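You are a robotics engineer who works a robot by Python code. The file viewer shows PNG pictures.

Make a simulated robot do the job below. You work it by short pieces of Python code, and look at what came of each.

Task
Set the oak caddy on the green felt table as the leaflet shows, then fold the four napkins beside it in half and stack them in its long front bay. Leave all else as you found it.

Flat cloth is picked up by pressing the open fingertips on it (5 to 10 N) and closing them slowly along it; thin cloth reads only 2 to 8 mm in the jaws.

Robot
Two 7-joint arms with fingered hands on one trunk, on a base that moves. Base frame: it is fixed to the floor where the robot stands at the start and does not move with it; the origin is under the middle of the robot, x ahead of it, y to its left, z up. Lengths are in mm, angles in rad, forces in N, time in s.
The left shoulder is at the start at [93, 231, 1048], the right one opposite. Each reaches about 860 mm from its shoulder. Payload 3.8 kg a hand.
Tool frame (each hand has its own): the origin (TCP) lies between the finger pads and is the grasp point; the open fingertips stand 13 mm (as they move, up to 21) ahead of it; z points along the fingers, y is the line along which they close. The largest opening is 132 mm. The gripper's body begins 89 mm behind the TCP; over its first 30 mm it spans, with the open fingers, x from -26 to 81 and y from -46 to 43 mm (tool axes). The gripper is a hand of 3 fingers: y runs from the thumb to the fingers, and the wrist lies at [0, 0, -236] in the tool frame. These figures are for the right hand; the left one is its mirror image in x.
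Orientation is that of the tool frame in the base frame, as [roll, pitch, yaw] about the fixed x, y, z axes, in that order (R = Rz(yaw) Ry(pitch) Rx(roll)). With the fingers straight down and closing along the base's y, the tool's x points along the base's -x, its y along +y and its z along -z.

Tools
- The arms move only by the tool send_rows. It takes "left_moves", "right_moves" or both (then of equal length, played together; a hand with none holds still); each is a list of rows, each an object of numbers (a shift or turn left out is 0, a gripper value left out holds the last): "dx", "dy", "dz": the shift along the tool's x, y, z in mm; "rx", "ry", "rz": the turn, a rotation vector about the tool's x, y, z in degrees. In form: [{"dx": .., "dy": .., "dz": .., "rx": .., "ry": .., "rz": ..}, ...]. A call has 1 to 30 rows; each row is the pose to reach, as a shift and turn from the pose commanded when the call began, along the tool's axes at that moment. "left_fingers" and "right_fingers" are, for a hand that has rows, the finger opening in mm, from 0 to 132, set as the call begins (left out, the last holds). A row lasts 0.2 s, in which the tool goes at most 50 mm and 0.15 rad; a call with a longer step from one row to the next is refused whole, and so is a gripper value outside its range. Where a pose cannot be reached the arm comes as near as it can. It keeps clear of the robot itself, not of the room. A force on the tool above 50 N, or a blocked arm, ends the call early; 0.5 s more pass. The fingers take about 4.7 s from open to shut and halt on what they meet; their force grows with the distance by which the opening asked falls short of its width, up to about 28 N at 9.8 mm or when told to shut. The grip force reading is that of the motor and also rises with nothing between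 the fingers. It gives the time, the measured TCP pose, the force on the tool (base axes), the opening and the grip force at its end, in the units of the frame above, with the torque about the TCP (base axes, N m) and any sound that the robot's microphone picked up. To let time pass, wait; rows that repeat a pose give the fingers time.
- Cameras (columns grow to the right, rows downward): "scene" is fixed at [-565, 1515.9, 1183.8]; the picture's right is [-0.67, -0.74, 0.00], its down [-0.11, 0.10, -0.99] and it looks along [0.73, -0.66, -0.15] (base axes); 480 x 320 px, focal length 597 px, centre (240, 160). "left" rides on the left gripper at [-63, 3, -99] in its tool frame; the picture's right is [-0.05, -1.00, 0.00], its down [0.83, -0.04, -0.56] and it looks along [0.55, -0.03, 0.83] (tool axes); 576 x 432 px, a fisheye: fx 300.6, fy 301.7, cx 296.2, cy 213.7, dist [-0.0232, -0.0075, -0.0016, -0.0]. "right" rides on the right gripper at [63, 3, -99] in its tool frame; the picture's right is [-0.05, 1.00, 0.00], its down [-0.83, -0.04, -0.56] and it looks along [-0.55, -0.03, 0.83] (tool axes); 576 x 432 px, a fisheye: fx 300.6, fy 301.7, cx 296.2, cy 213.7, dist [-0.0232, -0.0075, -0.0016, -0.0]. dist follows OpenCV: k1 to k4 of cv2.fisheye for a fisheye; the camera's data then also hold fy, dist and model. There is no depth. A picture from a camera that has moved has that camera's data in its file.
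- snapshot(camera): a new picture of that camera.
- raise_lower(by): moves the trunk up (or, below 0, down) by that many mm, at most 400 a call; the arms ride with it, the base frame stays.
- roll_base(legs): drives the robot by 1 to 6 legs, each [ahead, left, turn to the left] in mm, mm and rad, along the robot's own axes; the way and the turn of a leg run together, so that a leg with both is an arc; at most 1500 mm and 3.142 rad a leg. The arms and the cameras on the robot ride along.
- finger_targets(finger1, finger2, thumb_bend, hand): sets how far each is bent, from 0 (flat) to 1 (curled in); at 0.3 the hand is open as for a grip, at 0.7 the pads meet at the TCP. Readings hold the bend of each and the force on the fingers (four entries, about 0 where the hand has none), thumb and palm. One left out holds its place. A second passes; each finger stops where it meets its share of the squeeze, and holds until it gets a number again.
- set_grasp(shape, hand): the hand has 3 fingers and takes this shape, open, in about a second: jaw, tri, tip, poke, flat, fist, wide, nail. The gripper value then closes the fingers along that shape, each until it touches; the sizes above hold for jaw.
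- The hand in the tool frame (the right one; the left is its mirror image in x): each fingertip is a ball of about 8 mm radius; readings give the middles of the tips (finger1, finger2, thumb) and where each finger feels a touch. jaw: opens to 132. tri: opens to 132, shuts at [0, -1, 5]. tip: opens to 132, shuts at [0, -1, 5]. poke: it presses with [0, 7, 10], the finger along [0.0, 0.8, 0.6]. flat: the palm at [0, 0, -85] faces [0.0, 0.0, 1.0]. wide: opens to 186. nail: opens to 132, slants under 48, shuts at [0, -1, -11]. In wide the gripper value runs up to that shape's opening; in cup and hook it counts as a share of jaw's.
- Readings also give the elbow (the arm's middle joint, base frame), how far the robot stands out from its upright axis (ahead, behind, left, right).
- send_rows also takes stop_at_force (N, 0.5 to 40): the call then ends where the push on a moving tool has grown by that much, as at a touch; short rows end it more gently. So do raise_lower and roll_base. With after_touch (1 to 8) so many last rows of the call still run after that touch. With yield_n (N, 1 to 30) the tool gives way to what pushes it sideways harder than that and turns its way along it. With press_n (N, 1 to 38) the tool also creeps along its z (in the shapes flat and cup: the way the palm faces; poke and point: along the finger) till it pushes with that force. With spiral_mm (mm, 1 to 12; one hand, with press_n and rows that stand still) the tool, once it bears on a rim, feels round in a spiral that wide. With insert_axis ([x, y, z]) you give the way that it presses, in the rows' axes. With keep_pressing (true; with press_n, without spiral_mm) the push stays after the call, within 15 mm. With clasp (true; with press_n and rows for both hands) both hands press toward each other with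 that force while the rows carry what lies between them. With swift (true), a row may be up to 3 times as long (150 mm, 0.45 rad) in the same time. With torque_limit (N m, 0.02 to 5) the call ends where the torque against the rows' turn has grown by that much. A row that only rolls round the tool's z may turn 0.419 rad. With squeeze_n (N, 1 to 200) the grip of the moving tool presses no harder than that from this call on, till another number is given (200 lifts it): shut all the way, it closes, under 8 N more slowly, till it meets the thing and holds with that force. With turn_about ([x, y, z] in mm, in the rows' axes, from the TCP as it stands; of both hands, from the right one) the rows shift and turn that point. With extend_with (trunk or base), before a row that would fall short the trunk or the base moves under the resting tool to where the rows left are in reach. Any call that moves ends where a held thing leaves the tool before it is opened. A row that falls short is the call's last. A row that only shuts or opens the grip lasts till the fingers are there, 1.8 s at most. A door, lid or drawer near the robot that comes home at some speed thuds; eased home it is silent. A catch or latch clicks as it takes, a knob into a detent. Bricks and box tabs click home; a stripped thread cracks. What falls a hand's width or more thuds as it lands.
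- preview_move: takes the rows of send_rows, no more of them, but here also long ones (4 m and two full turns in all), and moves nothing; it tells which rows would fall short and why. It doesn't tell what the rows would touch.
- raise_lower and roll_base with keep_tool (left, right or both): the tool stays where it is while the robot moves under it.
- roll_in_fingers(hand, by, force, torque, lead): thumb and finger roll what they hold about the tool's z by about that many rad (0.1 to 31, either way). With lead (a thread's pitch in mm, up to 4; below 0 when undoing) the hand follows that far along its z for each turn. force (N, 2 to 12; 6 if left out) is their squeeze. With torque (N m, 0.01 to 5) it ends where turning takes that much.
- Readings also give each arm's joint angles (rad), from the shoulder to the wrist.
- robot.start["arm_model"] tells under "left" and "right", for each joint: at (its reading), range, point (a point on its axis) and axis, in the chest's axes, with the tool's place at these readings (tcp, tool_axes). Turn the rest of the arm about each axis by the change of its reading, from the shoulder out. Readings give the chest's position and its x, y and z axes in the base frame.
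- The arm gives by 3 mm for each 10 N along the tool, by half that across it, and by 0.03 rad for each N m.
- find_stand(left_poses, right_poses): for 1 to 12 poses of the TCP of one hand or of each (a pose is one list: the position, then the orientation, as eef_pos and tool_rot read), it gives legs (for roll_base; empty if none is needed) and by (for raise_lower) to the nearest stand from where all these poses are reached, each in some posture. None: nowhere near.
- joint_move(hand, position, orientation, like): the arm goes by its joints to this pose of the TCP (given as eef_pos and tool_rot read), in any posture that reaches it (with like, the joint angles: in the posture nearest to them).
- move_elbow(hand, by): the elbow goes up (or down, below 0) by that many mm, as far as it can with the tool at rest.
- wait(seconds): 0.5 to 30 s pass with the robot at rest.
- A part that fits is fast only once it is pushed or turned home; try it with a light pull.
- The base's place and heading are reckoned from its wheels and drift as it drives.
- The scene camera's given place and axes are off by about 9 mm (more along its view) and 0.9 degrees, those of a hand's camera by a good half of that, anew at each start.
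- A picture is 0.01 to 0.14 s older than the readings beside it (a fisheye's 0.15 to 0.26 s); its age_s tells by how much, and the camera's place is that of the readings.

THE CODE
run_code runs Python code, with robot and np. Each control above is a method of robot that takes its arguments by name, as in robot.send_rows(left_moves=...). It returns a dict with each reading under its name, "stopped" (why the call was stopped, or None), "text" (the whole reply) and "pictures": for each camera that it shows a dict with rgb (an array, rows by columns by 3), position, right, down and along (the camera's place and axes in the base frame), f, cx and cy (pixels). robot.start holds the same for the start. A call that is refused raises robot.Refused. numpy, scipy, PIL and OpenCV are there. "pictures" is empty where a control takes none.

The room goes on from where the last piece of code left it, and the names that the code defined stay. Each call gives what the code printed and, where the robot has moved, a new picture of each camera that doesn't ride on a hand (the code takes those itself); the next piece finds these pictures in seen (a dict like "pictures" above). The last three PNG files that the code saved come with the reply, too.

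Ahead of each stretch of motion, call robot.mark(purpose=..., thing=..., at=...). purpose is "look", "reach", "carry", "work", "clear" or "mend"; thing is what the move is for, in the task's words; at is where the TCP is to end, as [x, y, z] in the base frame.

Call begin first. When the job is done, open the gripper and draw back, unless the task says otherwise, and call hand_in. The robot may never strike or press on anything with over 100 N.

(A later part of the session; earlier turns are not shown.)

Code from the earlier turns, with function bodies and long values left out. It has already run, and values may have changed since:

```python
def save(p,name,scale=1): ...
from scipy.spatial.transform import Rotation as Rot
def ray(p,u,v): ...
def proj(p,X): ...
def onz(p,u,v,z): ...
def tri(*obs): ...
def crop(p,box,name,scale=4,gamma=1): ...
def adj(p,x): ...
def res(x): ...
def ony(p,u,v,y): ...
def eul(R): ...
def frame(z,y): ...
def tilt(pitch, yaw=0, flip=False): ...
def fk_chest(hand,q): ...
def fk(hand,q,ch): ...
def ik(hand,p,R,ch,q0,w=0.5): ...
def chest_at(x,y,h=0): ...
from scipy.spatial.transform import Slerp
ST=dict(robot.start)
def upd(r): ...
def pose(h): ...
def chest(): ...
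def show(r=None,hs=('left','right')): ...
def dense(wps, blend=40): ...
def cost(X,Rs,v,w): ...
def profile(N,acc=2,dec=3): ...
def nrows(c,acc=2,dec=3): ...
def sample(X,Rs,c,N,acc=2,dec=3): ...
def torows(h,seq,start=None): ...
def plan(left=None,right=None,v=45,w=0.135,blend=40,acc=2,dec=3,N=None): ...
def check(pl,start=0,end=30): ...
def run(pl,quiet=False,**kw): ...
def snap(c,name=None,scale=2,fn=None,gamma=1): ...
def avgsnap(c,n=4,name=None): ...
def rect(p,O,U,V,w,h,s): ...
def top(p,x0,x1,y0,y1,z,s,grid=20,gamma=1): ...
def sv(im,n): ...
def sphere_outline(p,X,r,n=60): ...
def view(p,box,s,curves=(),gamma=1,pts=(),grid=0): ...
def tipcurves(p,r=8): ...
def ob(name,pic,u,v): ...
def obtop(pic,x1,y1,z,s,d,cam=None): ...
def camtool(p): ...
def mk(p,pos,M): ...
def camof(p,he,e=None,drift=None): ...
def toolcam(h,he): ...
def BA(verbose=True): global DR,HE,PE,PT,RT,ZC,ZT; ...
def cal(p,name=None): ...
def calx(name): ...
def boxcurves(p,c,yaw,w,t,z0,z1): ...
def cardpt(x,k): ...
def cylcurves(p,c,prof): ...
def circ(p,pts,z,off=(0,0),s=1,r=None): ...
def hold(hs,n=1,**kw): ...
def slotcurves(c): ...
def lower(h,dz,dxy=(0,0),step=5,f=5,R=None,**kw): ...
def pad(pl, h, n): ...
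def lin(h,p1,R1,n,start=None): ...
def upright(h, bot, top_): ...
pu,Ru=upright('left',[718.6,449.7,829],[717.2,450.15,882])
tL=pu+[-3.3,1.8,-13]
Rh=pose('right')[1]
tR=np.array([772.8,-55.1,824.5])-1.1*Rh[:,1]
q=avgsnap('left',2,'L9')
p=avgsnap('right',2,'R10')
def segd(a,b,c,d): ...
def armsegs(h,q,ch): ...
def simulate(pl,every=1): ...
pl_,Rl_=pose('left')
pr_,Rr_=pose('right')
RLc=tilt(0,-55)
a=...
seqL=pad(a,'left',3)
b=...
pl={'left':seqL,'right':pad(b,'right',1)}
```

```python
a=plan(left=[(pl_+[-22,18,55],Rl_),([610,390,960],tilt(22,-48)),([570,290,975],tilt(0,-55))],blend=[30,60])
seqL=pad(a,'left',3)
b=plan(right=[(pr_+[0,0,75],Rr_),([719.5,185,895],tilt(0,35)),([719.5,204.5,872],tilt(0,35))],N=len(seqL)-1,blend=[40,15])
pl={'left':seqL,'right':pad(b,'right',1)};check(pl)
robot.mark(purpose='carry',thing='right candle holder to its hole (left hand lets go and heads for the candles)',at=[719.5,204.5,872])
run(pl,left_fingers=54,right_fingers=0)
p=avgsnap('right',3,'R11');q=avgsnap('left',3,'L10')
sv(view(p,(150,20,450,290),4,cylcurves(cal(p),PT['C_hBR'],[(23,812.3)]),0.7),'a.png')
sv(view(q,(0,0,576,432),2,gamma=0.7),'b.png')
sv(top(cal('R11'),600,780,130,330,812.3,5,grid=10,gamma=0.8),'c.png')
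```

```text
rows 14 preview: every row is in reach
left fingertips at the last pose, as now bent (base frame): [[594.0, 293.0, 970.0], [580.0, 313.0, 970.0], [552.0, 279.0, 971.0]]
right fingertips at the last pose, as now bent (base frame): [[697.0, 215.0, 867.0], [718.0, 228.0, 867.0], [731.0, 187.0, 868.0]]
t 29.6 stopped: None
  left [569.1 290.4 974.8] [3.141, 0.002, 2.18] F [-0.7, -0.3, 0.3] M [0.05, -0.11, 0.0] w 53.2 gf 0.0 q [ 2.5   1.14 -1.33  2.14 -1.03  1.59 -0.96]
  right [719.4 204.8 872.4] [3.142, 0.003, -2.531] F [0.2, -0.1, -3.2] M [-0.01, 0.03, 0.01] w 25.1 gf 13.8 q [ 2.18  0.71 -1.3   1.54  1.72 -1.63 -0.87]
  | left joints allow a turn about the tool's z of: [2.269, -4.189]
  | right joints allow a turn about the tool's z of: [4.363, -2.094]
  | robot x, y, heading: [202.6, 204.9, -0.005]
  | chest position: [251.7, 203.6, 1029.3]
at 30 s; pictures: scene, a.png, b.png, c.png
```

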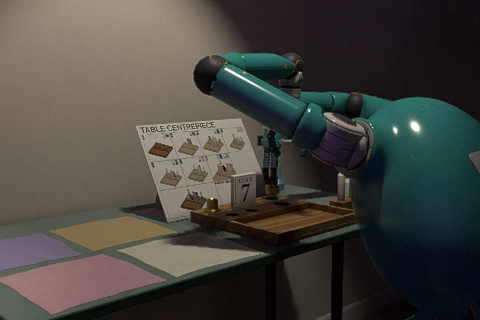

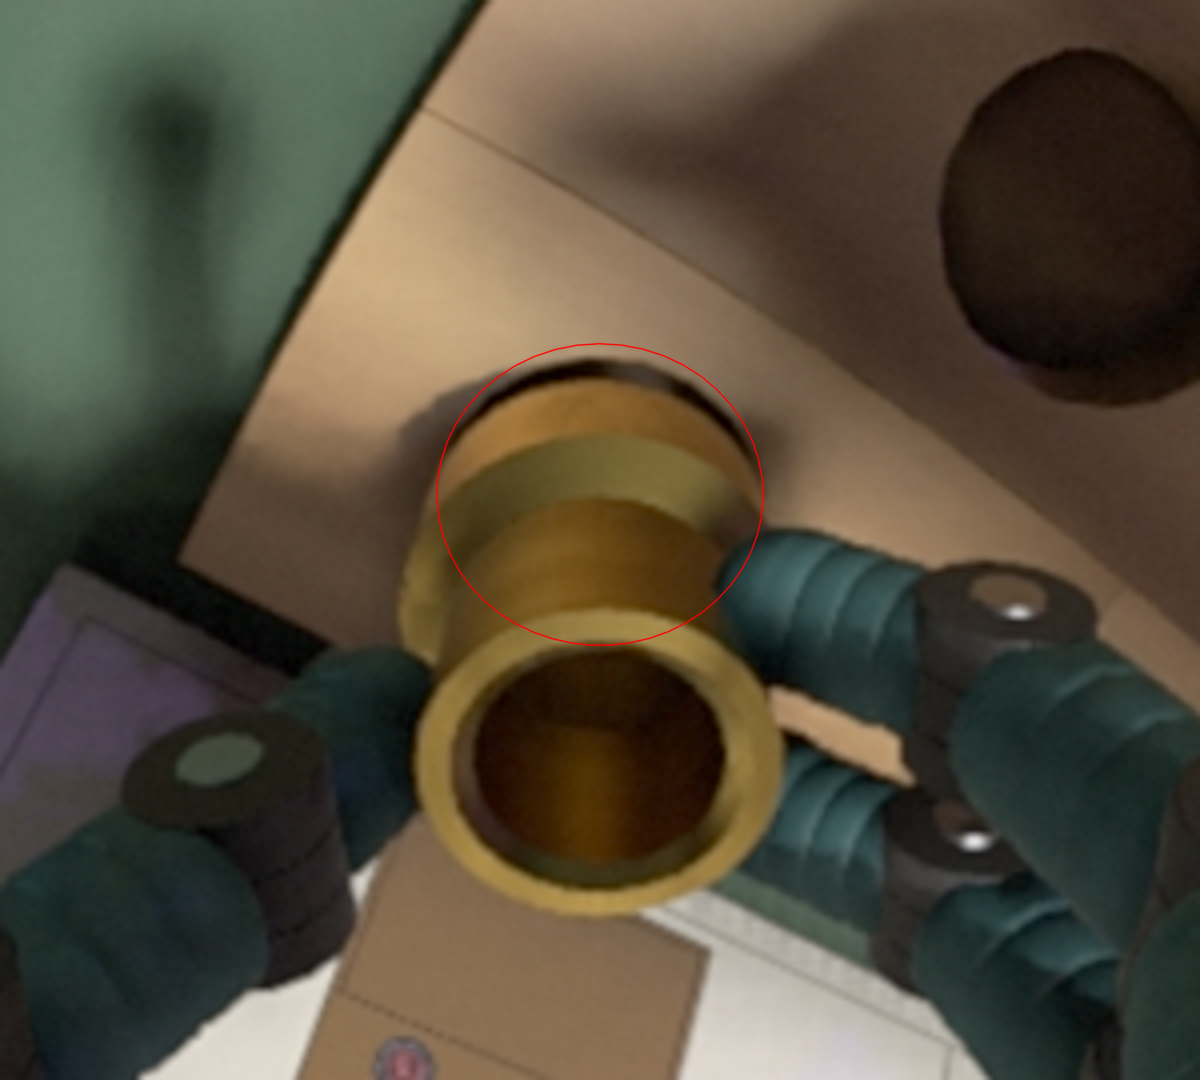

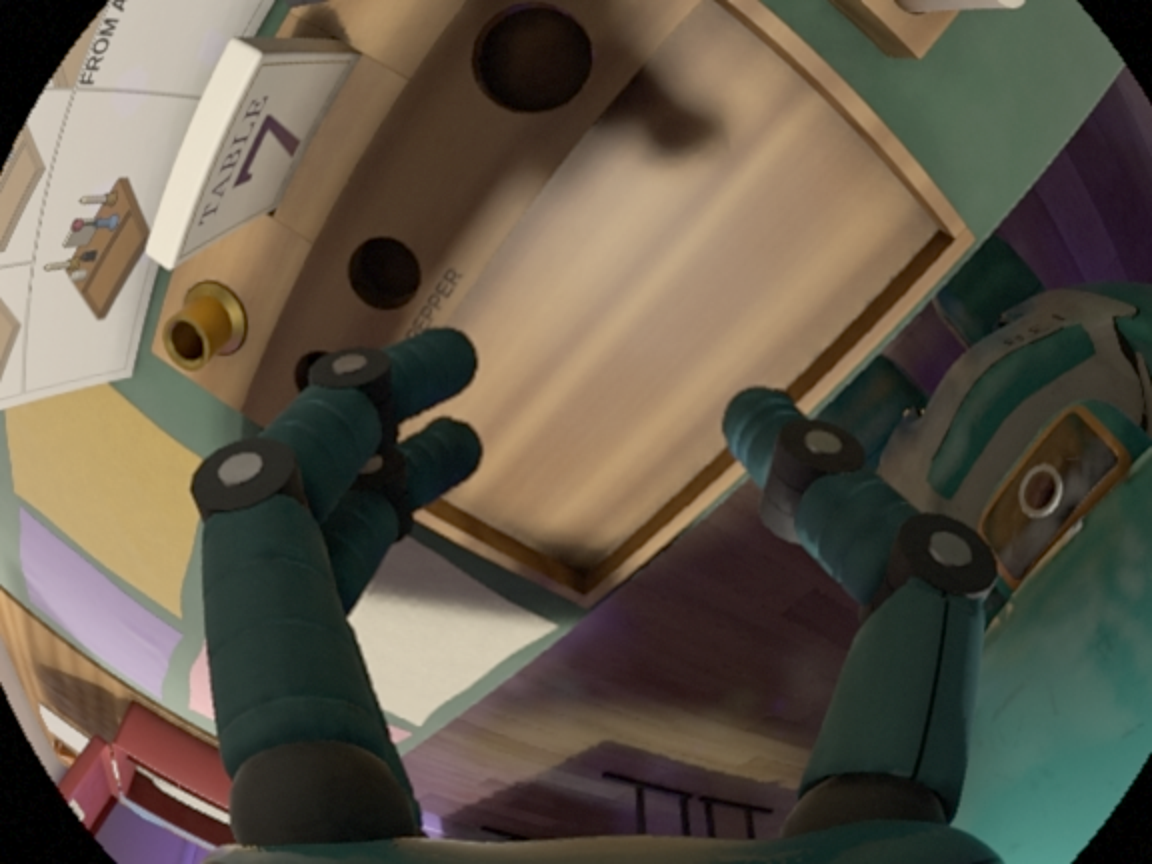

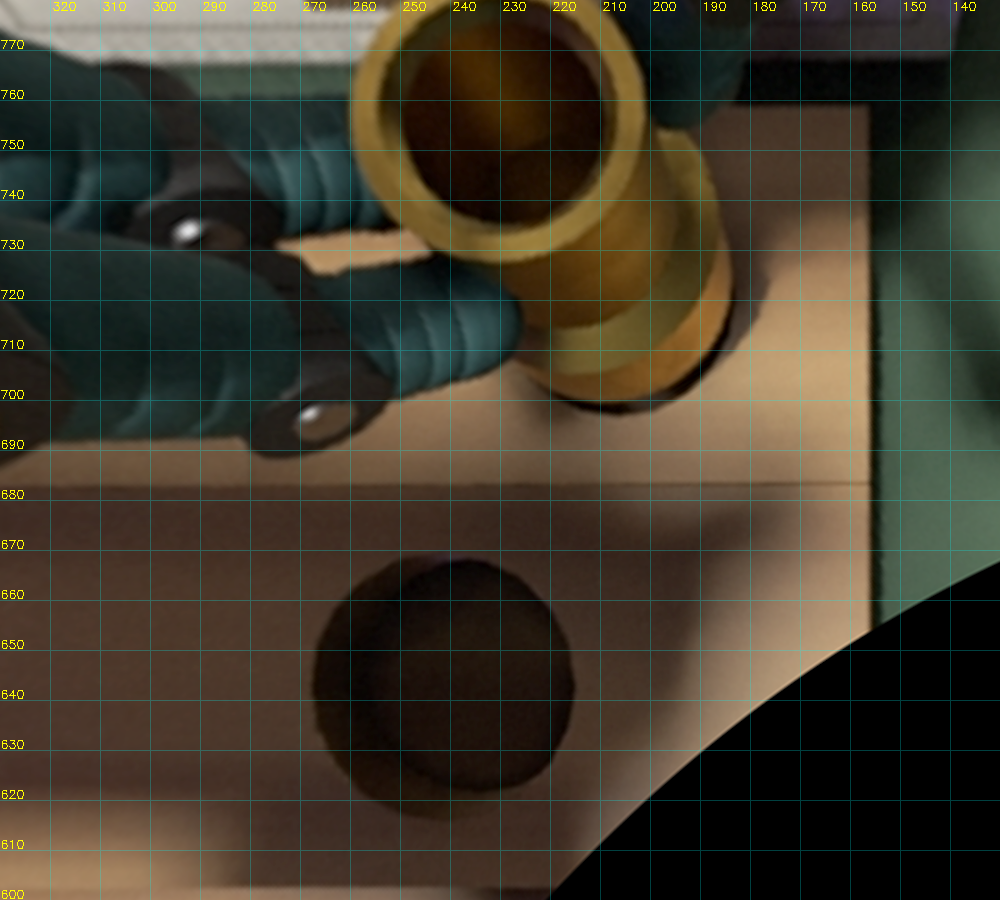

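```python
c=cal('R11');o=(150,20)
b=circ(c,[(445,465),(510,402),(595,378),(690,405),(750,470)],827.3,o,4,22);print('bottom',b)
print('top',circ(c,[(600,607),(415,760),(785,760),(600,916),(470,650),(735,650),(470,870),(730,870)],880.8,o,4))
h=circ(c,[(450,440),(515,381),(595,359),(680,380),(750,445)],812.3,o,4,23.2);print('hole',h)
d=(h[:2]+np.array([720.5,206.3]))/2-b[:2];print(d)
if np.abs(d).max()<3.5:
    robot.mark(purpose='carry',thing='right candle holder into its hole',at=[719.4+d[0],204.8+d[1],836.5])
    r=lower('right',41,d,f=5)
    p=avgsnap('right',2,'R12');sv(view(p,(150,20,450,290),3,gamma=0.7),'a.png')
```

```text
bottom [718.35 204.93  15.     0.15]
top [717.49 204.93  16.87   0.24]
hole [720.28 206.51  15.     0.42]
[2.04 1.47]
t 32.1 stopped: stopped in row 9 (right hand): the force on the tool changed by as much as was asked; the commanded pose now lies on the row's line, as far along as the tool got
  right [721.4 206.6 836.5] [3.142, 0.005, -2.531] F [-0.1, 0.0, -1.2] M [-0.02, -0.01, 0.0] w 25.1 gf 13.6 q [ 2.13  0.7  -1.33  1.55  1.67 -1.57 -0.86]
  | right joints allow a turn about the tool's z of: [3.84, -2.094]
  | robot x, y, heading: [202.6, 204.9, -0.005]
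  | chest position: [251.4, 203.5, 1029.7]
  | stopped in row 9 (right hand): the force on the tool changed by as much as was asked; the commanded pose now lies on the row's line, as far along as the tool got
at 32 s; pictures: scene, a.png
```

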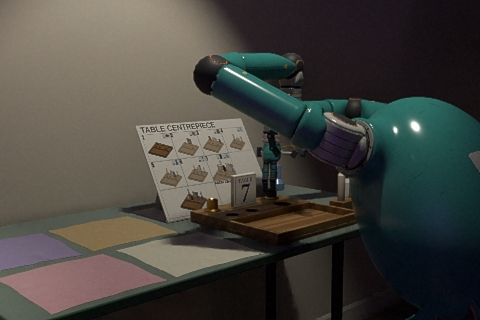

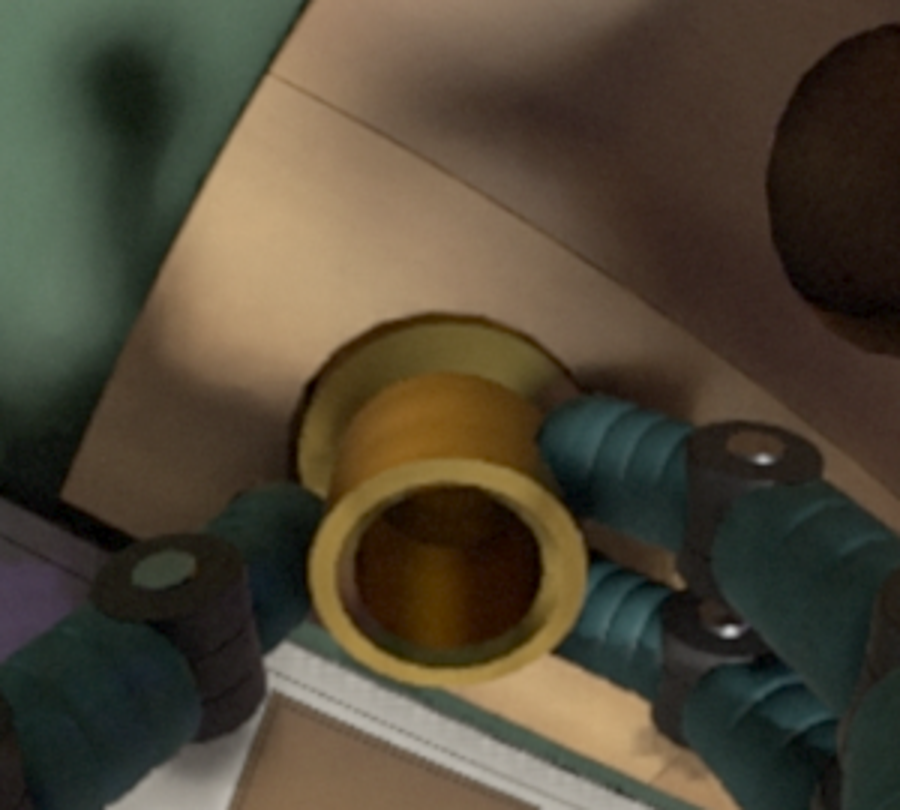

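```python
pl_,Rl_=pose('left');pr_,Rr_=pose('right')
Rv=tilt(20,0)
a=plan(right=[(pr_+[0,0,65],Rr_),([780,60,925],tilt(8,18)),([900,-32,915],Rv)],blend=[30,60])
seqR=pad(a,'right',3)
b=plan(left=[([540,110,975],RLc),([537.5,91.8,940],RLc)],N=len(seqR)-6,blend=30)
pl={'left':pad(b,'left',len(seqR)-len(b['left'])),'right':seqR};check(pl);simulate(pl,3)
robot.mark(purpose='reach',thing='first candle (left hand); right hand lets go and heads for the vase',at=[537.5,91.8,940])
run(pl,right_fingers=56,left_fingers=46)
p=avgsnap('right',3,'R13');q=avgsnap('left',3,'L11')
sv(view(p,(150,20,450,320),3.5,cylcurves(cal(p),[921,-32],[(25,779.5),(14,871)]),0.7),'a.png')
sv(view(q,(100,0,500,300),3,cylcurves(cal(q),PT['c1'],[(11,815),(11,893),(2,906)])+cylcurves(cal(q),PT['c2'],[(11,815),(11,893),(2,906)]),0.7),'b.png')
```

```text
rows 14 preview: every row is in reach
left fingertips at the last pose, as now bent (base frame): [[573.0, 102.0, 935.0], [558.0, 121.0, 935.0], [508.0, 71.0, 936.0]]
right fingertips at the last pose, as now bent (base frame): [[891.0, -12.0, 906.0], [913.0, -13.0, 914.0], [902.0, -53.0, 911.0]]
0 gap 127  l [569. 290. 975.] e0 elb[ 543.  588. 1189.] q[ 2.5  1.1 -1.3  2.1 -1.   1.6 -1. ] r [721. 207. 836.] e0 elb[ 617.  -75. 1068.] q[ 2.1  0.7 -1.3  1.5  1.7 -1.6 -0.9]
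3 gap 127  l [569. 290. 975.] e0 elb[ 543.  588. 1189.] q[ 2.5  1.1 -1.3  2.1 -1.   1.6 -1. ] r [721. 207. 851.] e0 elb[ 617.  -74. 1076.] q[ 2.1  0.7 -1.3  1.5  1.7 -1.6 -0.9]
6 gap 167  l [567. 277. 975.] e0 elb[ 549.  576. 1191.] q[ 2.5  1.1 -1.3  2.1 -1.   1.6 -0.9] r [748. 140. 912.] e0 elb[ 599. -130. 1105.] q[ 2.2  0.9 -1.3  1.6  1.7 -1.6 -0.9]
9 gap 207  l [550. 173. 975.] e0 elb[ 574.  471. 1208.] q[ 2.6  0.8 -1.4  1.9 -1.   1.5 -0.8] r [816.  33. 922.] e0 elb[ 570. -193. 1104.] q[ 2.1  1.1 -1.3  1.5  1.6 -1.6 -0.9]
12 gap 212  l [538.  96. 949.] e0 elb[ 578.  392. 1200.] q[ 2.6  0.5 -1.4  1.8 -1.1  1.5 -0.7] r [892. -26. 916.] e0 elb[ 571. -195. 1095.] q[ 2.1  1.1 -1.3  1.3  1.5 -1.4 -0.9]
13 gap 208  l [538.  92. 940.] e0 elb[ 579.  387. 1196.] q[ 2.6  0.5 -1.4  1.8 -1.1  1.5 -0.7] r [900. -32. 915.] e0 elb[ 572. -194. 1094.] q[ 2.1  1.1 -1.3  1.3  1.5 -1.4 -0.9]
t 36.4 stopped: None
  left [537.7  91.7 939.6] [-3.14, 0.0, 2.18] F [-0.2, 0.1, 0.3] M [-0.01, -0.03, 0.01] w 46.4 gf 0.0 q [ 2.58  0.5  -1.4   1.77 -1.1   1.46 -0.73]
  right [900.5 -32.5 914.7] [-3.14, 0.338, -3.14] F [-0.1, 0.1, 0.0] M [-0.01, -0.03, -0.01] w 55.4 gf 0.1 q [ 2.1   1.09 -1.28  1.28  1.49 -1.44 -0.9 ]
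  | left joints allow a turn about the tool's z of: [2.443, -4.014]
  | right joints allow a turn about the tool's z of: [3.84, -2.094]
  | robot x, y, heading: [202.6, 204.9, -0.005]
  | chest position: [251.6, 203.5, 1029.8]
at 36 s; pictures: scene, a.png, b.png
```

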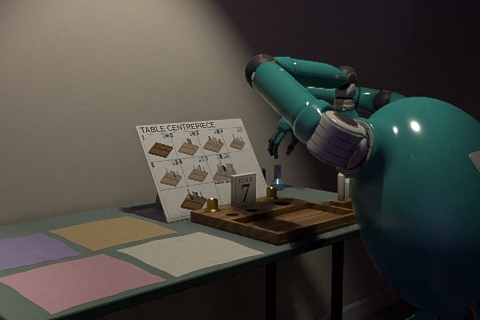

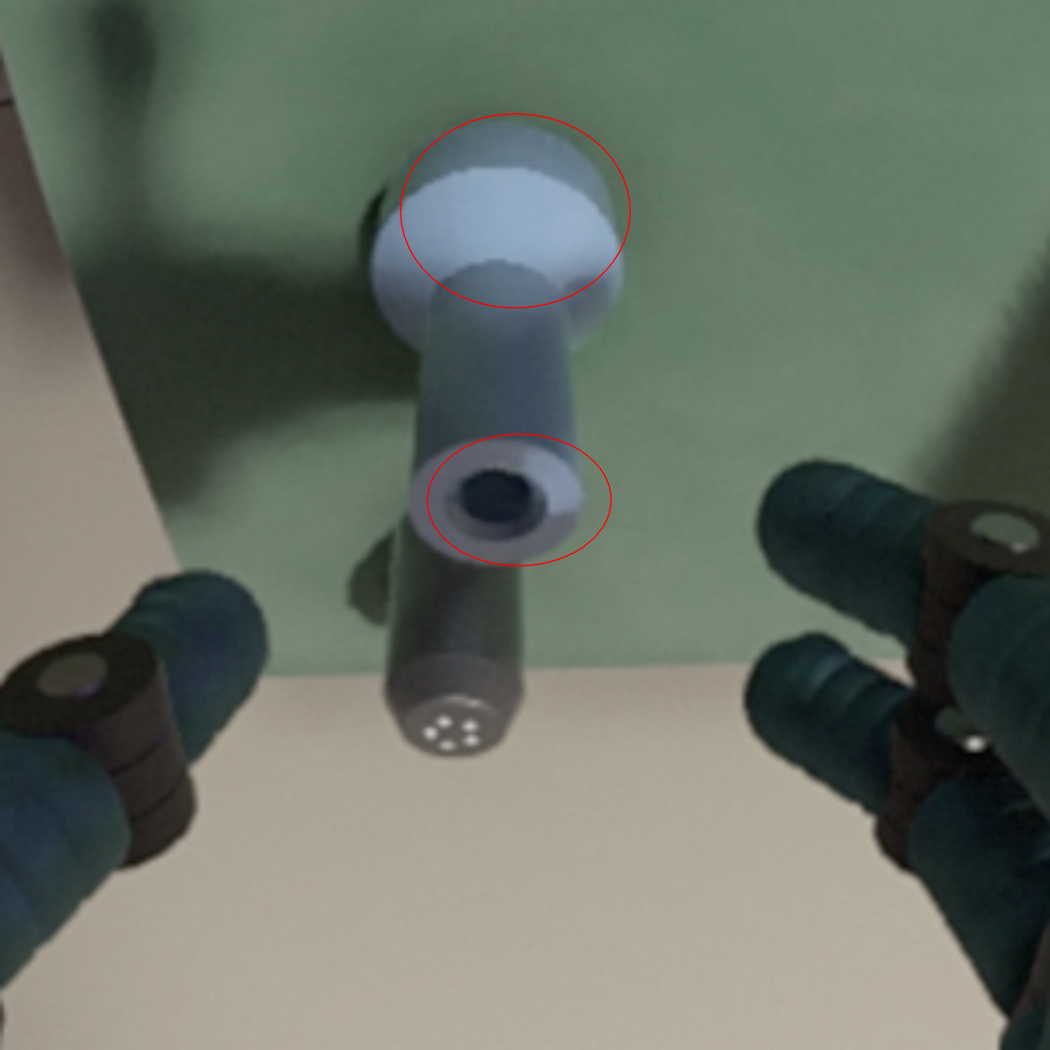

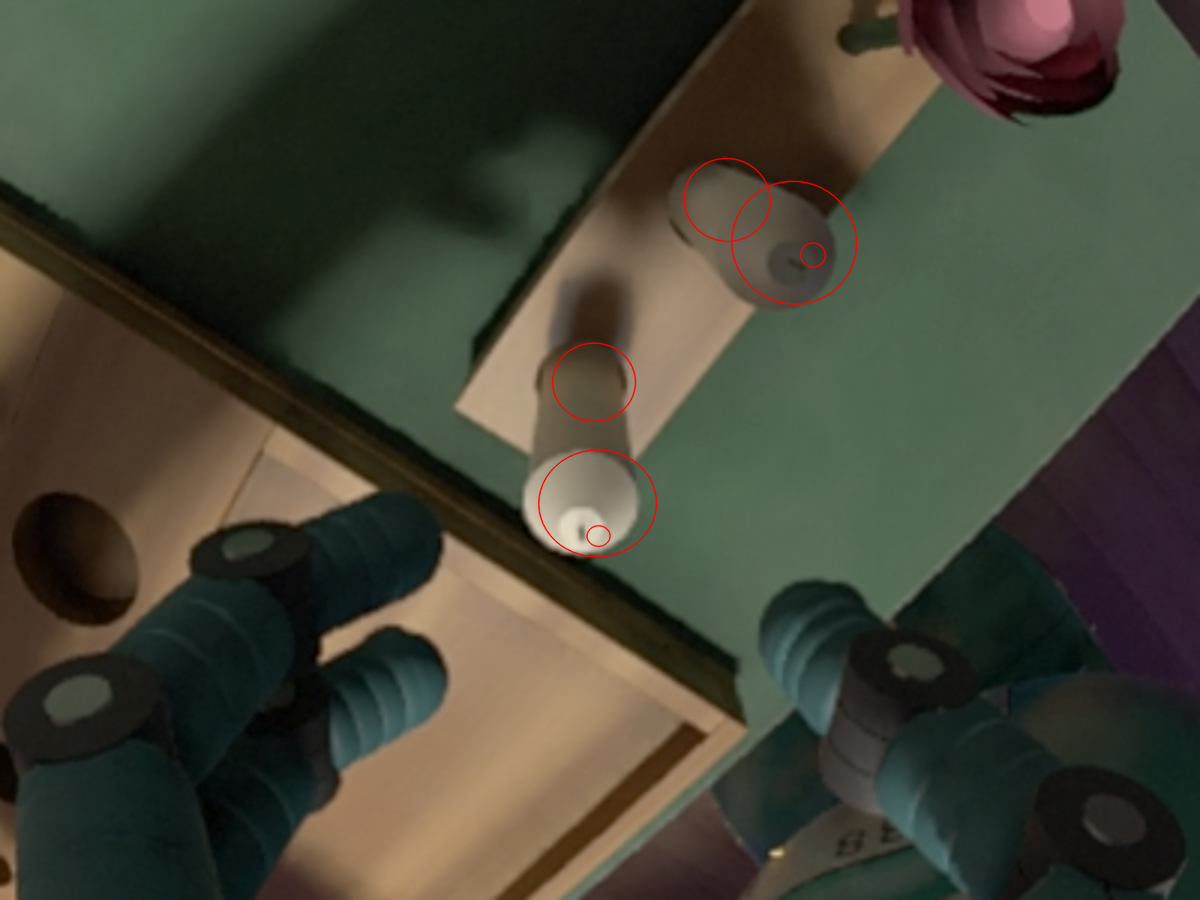

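```python
c=cal('L11');o=(100,0)
for z in (887,890,893): print('c1 top',z,circ(c,[(581,451),(524,505),(638,505),(581,556)],z,o,3),'c2',circ(c,[(835,258),(775,311),(735,292),(820,215)],z,o,3,11))
for z in (812,815): print('c1 base',z,circ(c,[(580,342),(535,383),(628,383),(548,353),(612,353)],z,o,3),'c2',circ(c,[(668,205),(712,163),(680,238),(680,177)],z,o,3,12))
for z in (899,902,905): print('tip',z,onz(c,100+581/3,527/3,z),onz(c,100+790/3,262/3,z))
c=cal('R13');o=(150,20)
for z in (866,869,872): print('vase top',z,circ(c,[(497,437),(410,498),(584,498),(497,562)],z,o,3.5))
for z in (799,802,805): print('vase sh',z,circ(c,[(497,167),(371,265),(624,265),(410,197),(590,200),(395,332),(598,335)],z,o,3.5))
print('vase foot',circ(c,[(497,120),(430,140),(570,143),(605,190)],779.5,o,3.5,25))
print('pepper',tri((c,150+453/3.5,20+733/3.5),(cal('R3'),50+99/7,130+727/7),(cal('R8'),470/2,747/2),(calx('R1'),472/2,707/2)))
for z in (840,843,846):print(onz(c,150+453/3.5,20+733/3.5,z))
```

```text
c1 top 887 [538.09  95.93  11.16   0.08] c2 [541.8   34.95  15.     0.44]
c1 top 890 [538.92  94.83  10.95   0.08] c2 [542.89  34.96  15.     0.62]
c1 top 893 [539.76  93.73  10.74   0.08] c2 [543.99  34.97  15.     0.79]
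c1 base 812 [538.84  95.43  12.57   0.28] c2 [542.41  35.4   15.     0.08]
c1 base 815 [539.4   94.69  12.41   0.28] c2 [542.74  35.37  15.     0.04]
tip 899 [538.73  95.02 899.  ] [541.95  34.87 899.  ]
tip 902 [539.62  93.85 902.  ] [542.78  34.92 902.  ]
tip 905 [540.52  92.68 905.  ] [543.61  34.97 905.  ]
vase top 866 [925.63 -35.6   13.84   0.02]
vase top 869 [922.71 -35.43  13.5    0.02]
vase top 872 [919.79 -35.25  13.15   0.02]
vase sh 799 [925.26 -35.86  25.99   0.15]
vase sh 802 [923.39 -35.75  25.57   0.14]
vase sh 805 [921.53 -35.63  25.16   0.14]
vase foot [922.56 -36.12  15.     0.22]
pepper (array([1023.6 ,  -48.13,  843.93]), [3.9, 1.6, 1.9, 2.9])
[1030.67  -52.77  840.  ]
[1026.11  -52.27  843.  ]
[1021.55  -51.77  846.  ]
at 36 s; pictures: none, as the robot has not moved
```

```python
def grab(h,target,R,mid=None,pre=None,nclose=4,v=22,other=None,**kw):
    pl=plan(**{h:([(mid,R)] if mid is not None else [])+[(target,R)]},v=v,blend=15)
    run(pl,**({h+'_fingers':pre} if pre else {}))
RLc=tilt(0,-55)
tL=np.array([538.9,95.0,876.5])-2.5*RLc[:,1]
robot.mark(purpose='reach',thing='first candle',at=list(tL))
grab('left',tL,RLc,mid=tL+[0,0,35],pre=34)
q=avgsnap('left',2,'L12')
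sv(view(q,(150,50,450,300),3.5,cylcurves(cal(q),[538.9,95.0],[(12.5,813),(11,889),(4,901)]),0.7),'a.png')
```

```text
t 37.9 stopped: None
  left [536.5  93.7 876.6] [-3.14, 0.0, 2.18] F [-0.5, -0.2, 0.3] M [0.04, -0.08, 0.01] w 34.1 gf 0.0 q [ 2.49  0.47 -1.48  1.84 -1.22  1.36 -0.67]
  | left joints allow a turn about the tool's z of: [2.269, -4.014]
  | robot x, y, heading: [202.6, 204.9, -0.005]
  | chest position: [251.4, 203.5, 1029.8]
at 38 s; pictures: scene, a.png
```

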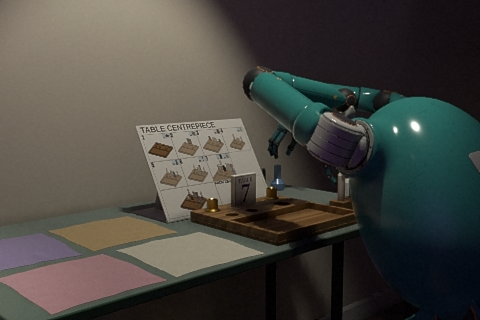

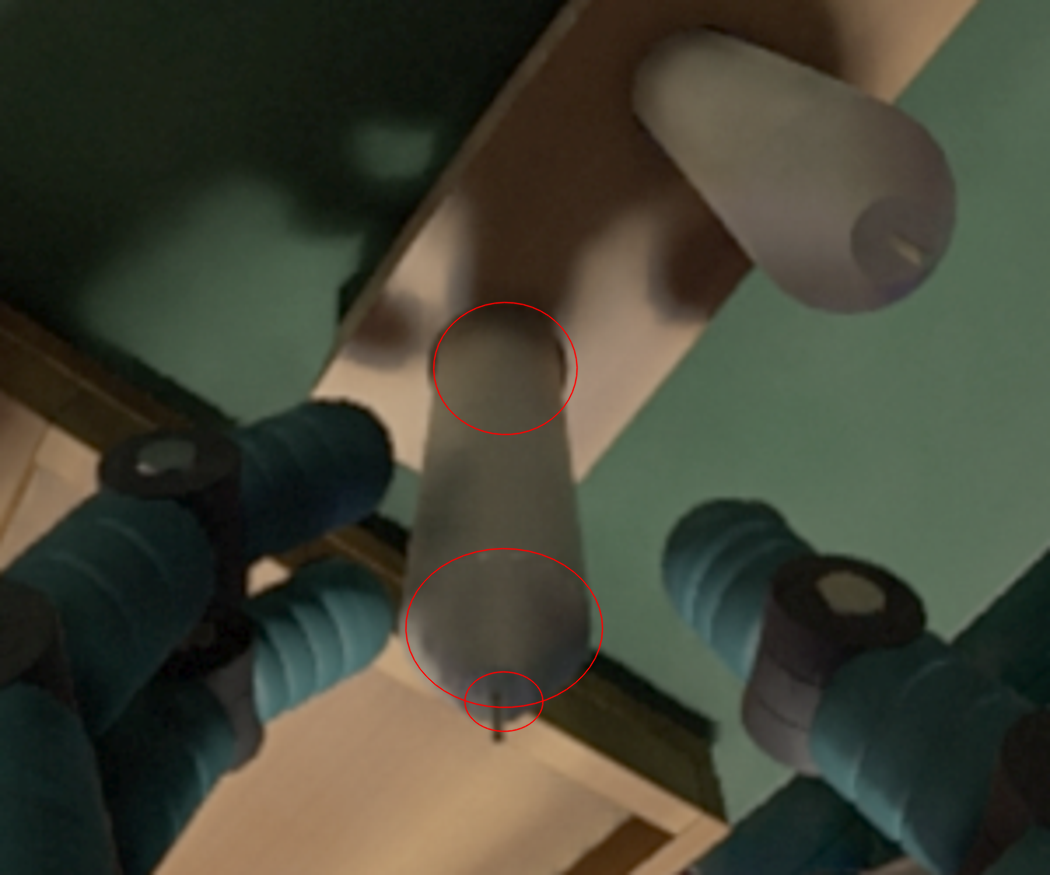

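```python
def close(h,shift=(0,0,0),n=4,sq=None):
    p,R=pose(h);kw={h+'_fingers':0}
    if sq: kw['squeeze_n']=sq
    r=run({h:[(p+np.array(shift),R)]*n},**kw);print('  tips',ST[h+'_fingertips'],ST[h+'_finger forces']);return r
close('left',0.8*RLc[:,1],5,12)
q=avgsnap('left',2,'L13')
sv(view(q,(150,50,450,300),3.5,cylcurves(cal(q),[539.7,95.5],[(12.5,813),(11,889),(4,901)]),0.7),'a.png')
```

```text
t 40.1 stopped: None
  left [537.   94.3 876.6] [-3.14, 0.002, 2.18] F [-0.4, -0.1, 0.2] M [0.02, -0.12, 0.01] w 15.4 gf 12.1 q [ 2.49  0.47 -1.48  1.84 -1.22  1.36 -0.67]
  | left joints allow a turn about the tool's z of: [2.269, -4.014]
  | robot x, y, heading: [202.6, 204.9, -0.005]
  | chest position: [251.4, 203.5, 1029.8]
  tips [[-11.9, 10.8, 4.7], [11.7, 13.5, 5.4], [-0.1, -17.5, 2.9]] [4.9, 5.2, 0.1, 0.0, 9.8, 0.2]
at 40 s; pictures: scene, a.png
```

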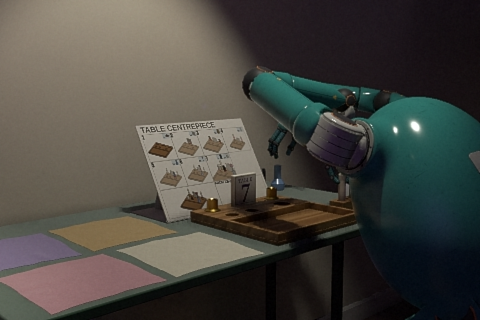

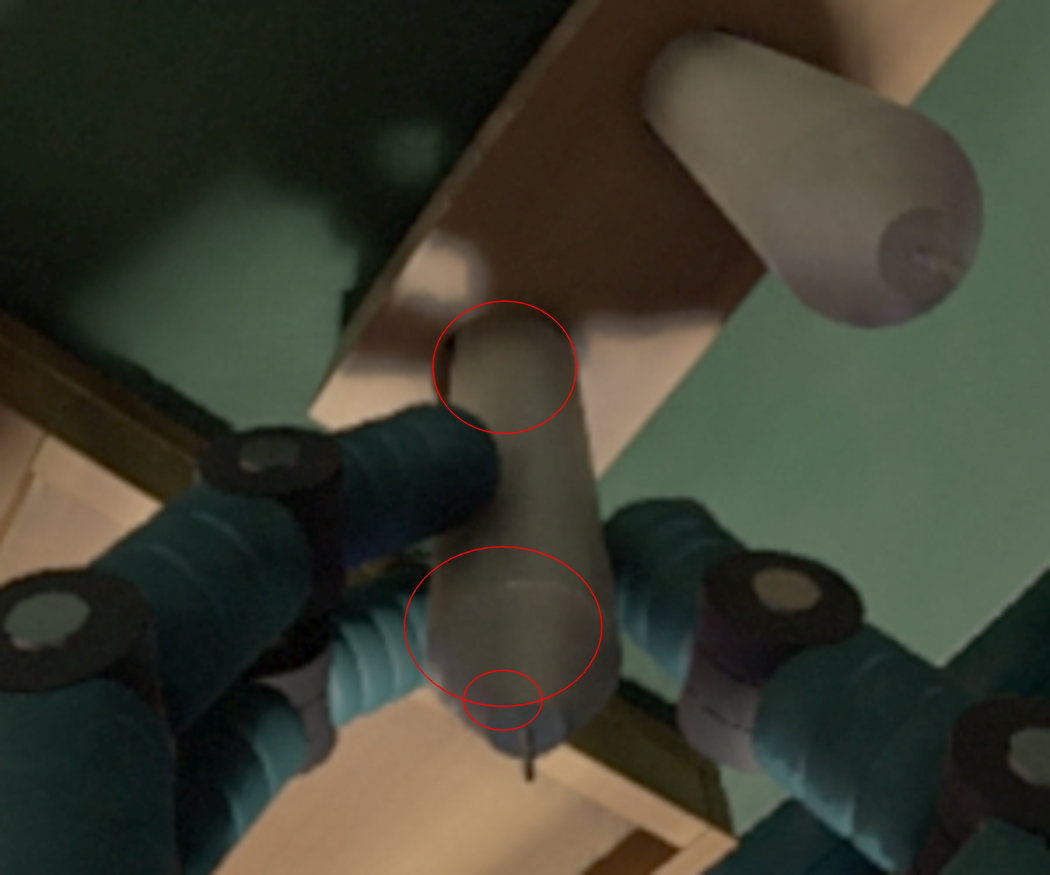

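```python
pl_,Rl_=pose('left')
RLi=tilt(0,-55)
pl=plan(left=[(pl_+[0,0,90],Rl_),([625,390,972],RLi),([715.3,451.5,968],RLi),([715.3,451.5,955],RLi)],blend=[40,90,12],acc=3);check(pl)
robot.mark(purpose='carry',thing='first candle to the left holder',at=[715.3,451.5,955])
run(pl)
q=avgsnap('left',3,'L14');s_=avgsnap('scene',4,'S1')
sv(view(q,(220,70,380,290),5,cylcurves(cal(q),[715.3,451.5],[(16.3,845)]),0.6),'a.png')
sv(view(s_,(185,135,245,220),10,gamma=0.6),'b.png')
```

```text
rows 15 preview: every row is in reach
left fingertips at the last pose, as now bent (base frame): [[731.0, 449.0, 951.0], [719.0, 470.0, 951.0], [700.0, 442.0, 953.0]]
t 43.6 stopped: None
  left [714.  451.8 956.1] [3.138, -0.005, 2.187] F [-0.4, -0.2, -0.1] M [0.04, -0.06, 0.01] w 15.4 gf 12.3 q [ 2.3   1.39 -1.4   1.75 -1.23  1.71 -1.63]
  | left joints allow a turn about the tool's z of: [1.396, -4.712]
  | robot x, y, heading: [202.6, 204.9, -0.005]
  | chest position: [251.5, 203.4, 1029.7]
at 44 s; pictures: scene, a.png, b.png
```

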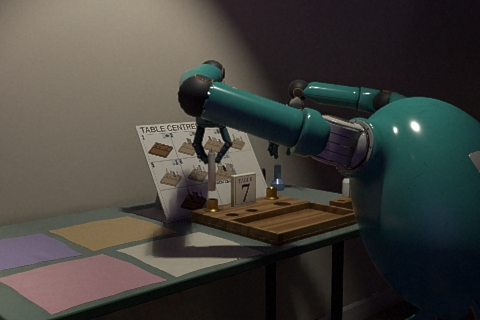

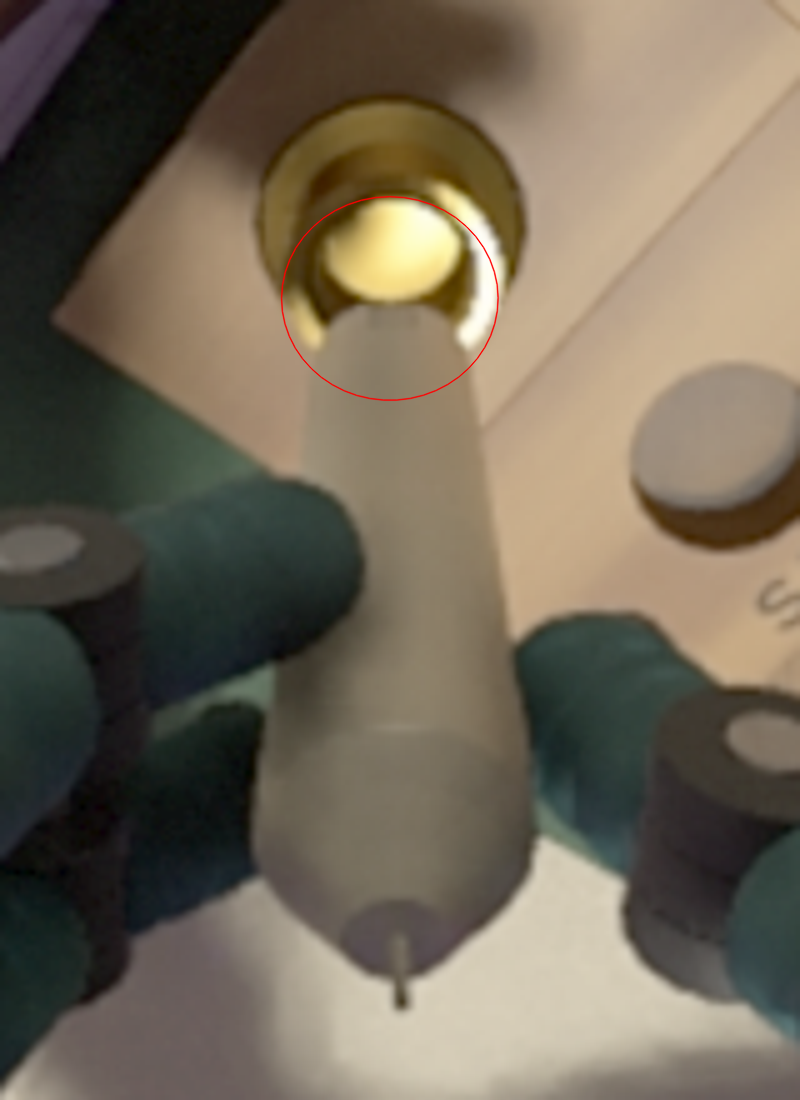

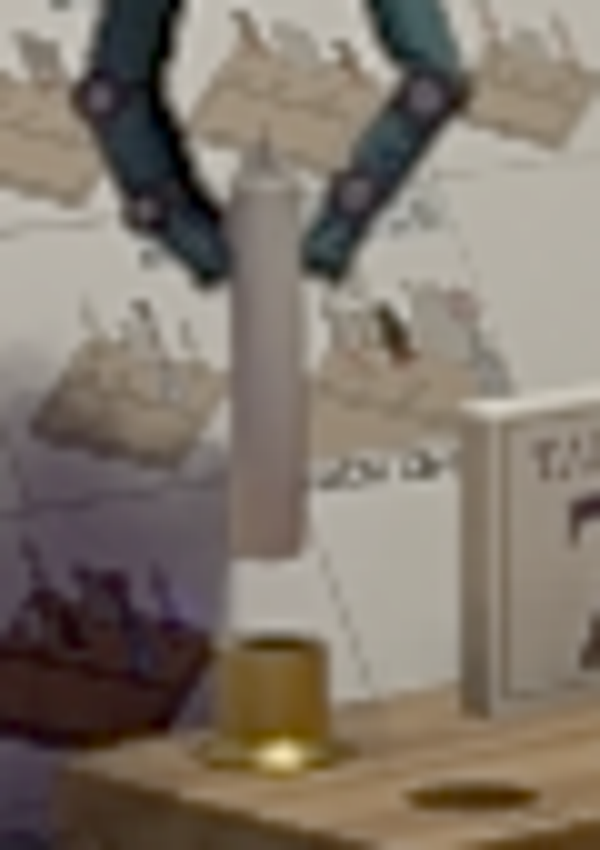

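```python
c=cal('L14');o=(220,70)
for z in (806,809,812): print('hole',z,circ(c,[(390,96),(257,222),(525,222),(295,130),(487,132),(275,290),(510,285)],z,o,5),'salt',circ(c,[(735,363),(630,465),(725,549),(660,395),(660,525)],z,o,5))
for z in (839,842,845): print('rim',z,circ(c,[(395,177),(283,285),(507,280),(320,205),(470,203),(310,348),(475,348)],z,o,5))
for z in (862,865,868): print('bot',z,circ(c,[(390,304),(340,320),(440,320),(315,360),(466,360)],z,o,5,11))
for z in (965,968.5,972): print('shoulder',z,circ(c,[(395,727),(253,840),(536,840),(300,752),(490,752)],z,o,5))
for z in (977,980.5,984): print('tip',z,circ(c,[(393,899),(342,940),(445,940),(393,979)],z,o,5))
print(c['position'])
```

```text
hole 806 [715.86 450.29  23.58   0.32] salt [638.26 444.63  19.29   0.2 ]
hole 809 [716.37 449.67  23.31   0.32] salt [639.67 444.07  19.06   0.19]
hole 812 [716.88 449.05  23.03   0.31] salt [641.09 443.52  18.84   0.19]
rim 839 [715.31 450.24  17.01   0.38]
rim 842 [715.9  449.53  16.78   0.37]
rim 845 [716.49 448.81  16.55   0.37]
bot 862 [711.49 456.2   15.     0.09]
bot 865 [712.07 455.48  15.     0.17]
bot 868 [712.65 454.77  15.     0.28]
shoulder 965 [710.5  457.31  11.76   0.19]
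shoulder 968.5 [712.25 455.15  11.34   0.18]
shoulder 972 [714.   452.98  10.92   0.17]
tip 977 [710.67 457.32   4.04   0.1 ]
tip 980.5 [712.66 454.85   3.87   0.09]
tip 984 [714.65 452.38   3.7    0.09]
[ 759.23  397.03 1062.42]
at 44 s; pictures: none, as the robot has not moved
```

```python
pu,Ru=upright('left',[712.5,455,867],[713.6,453.5,971])
t=pu+[3.2,-5.7,-20]
robot.mark(purpose='carry',thing='first candle into the left holder',at=list(t-[0,0,32]))
run(plan(left=[(t+[0,0,6],Ru),(t,Ru)],v=12,blend=4))
q=avgsnap('left',3,'L15');s_=avgsnap('scene',4,'S2')
sv(np.hstack([view(q,(250,80,350,180),8,gamma=0.6),view(s_,(195,175,235,215),20,gamma=0.6)]),'a.png')
```

```text
t 44.6 stopped: None
  left [716.7 447.9 936.2] [-3.141, 0.014, 2.189] F [-0.2, 0.1, -0.4] M [-0.01, -0.03, 0.01] w 15.4 gf 11.7 q [ 2.25  1.4  -1.4   1.78 -1.25  1.66 -1.63]
  | left joints allow a turn about the tool's z of: [1.396, -4.712]
  | robot x, y, heading: [202.6, 204.9, -0.005]
  | chest position: [251.5, 203.5, 1029.7]
at 45 s; pictures: scene, a.png
```

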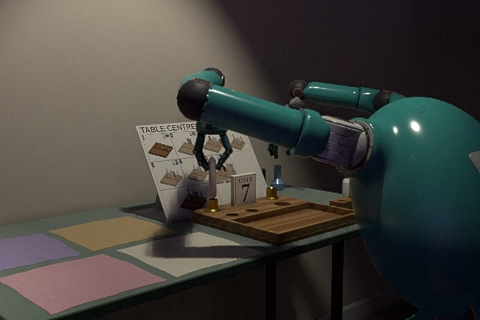

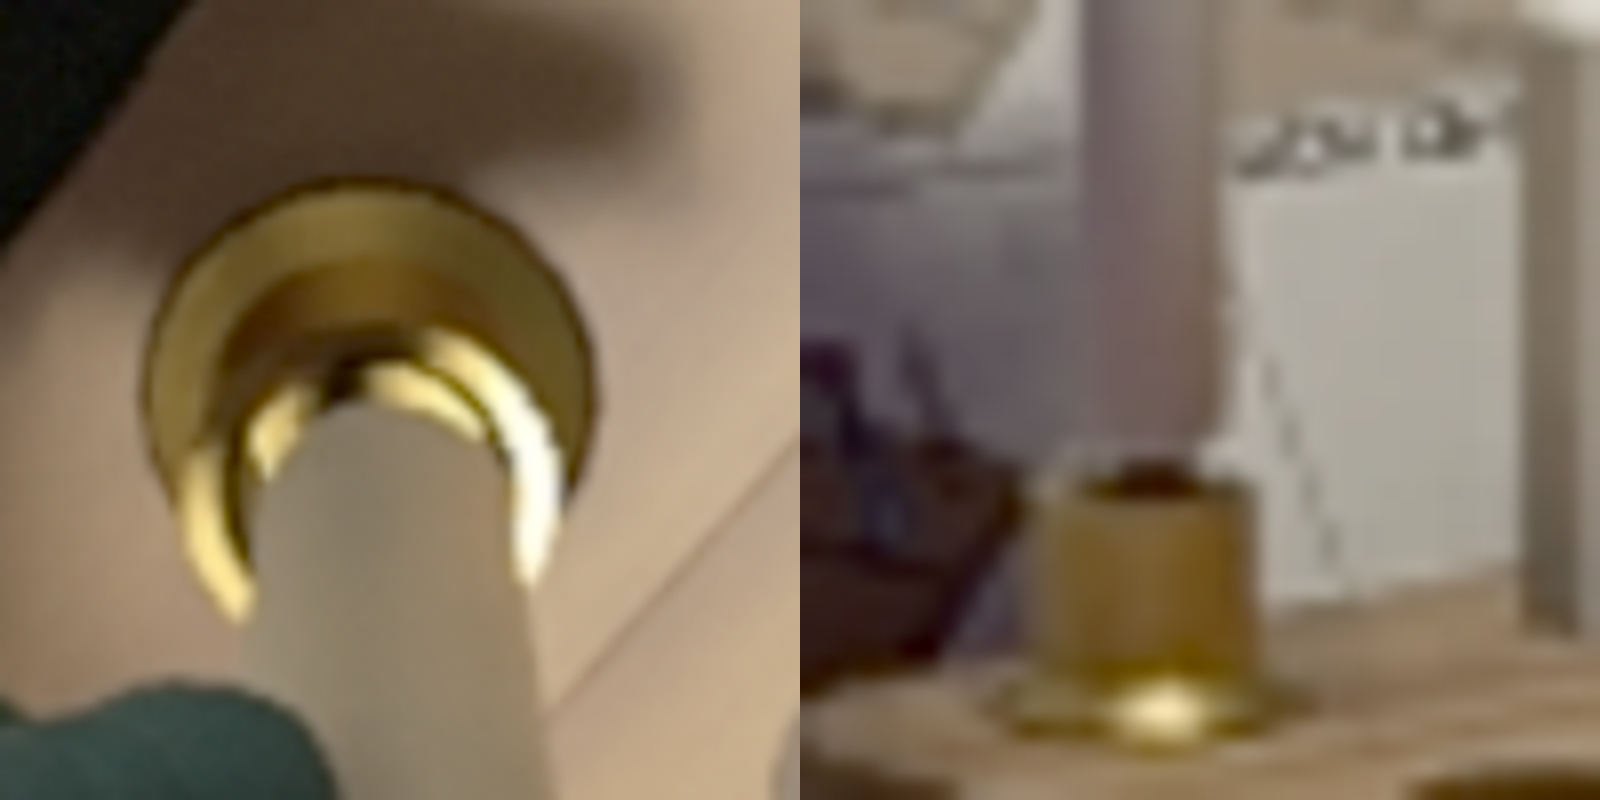

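```python
r=lower('left',40,0.9*pose('left')[1][:2,1],f=4)
print(ST['left_fingertips'])
q=avgsnap('left',2,'L16');s_=avgsnap('scene',3,'S3')
sv(np.hstack([view(q,(220,70,380,290),4,gamma=0.6),view(s_,(185,135,245,223),10,gamma=0.6)]),'a.png')
```

```text
t 46.8 stopped: stopped in row 8 (left hand): the force on the tool changed by as much as was asked; the commanded pose now lies on the row's line, as far along as the tool got
  left [717.4 447.7 904.5] [-3.141, 0.014, 2.189] F [-0.5, 0.2, 1.1] M [0.04, -0.03, 0.0] w 15.4 gf 12.1 q [ 2.22  1.4  -1.45  1.81 -1.28  1.58 -1.62]
  | left joints allow a turn about the tool's z of: [1.396, -4.712]
  | robot x, y, heading: [202.6, 204.9, -0.005]
  | chest position: [251.3, 203.5, 1029.6]
  | stopped in row 8 (left hand): the force on the tool changed by as much as was asked; the commanded pose now lies on the row's line, as far along as the tool got
[[-11.9, 10.8, 4.7], [11.7, 13.5, 5.4], [-0.3, -15.8, 2.4]]
at 47 s; pictures: scene, a.png
```

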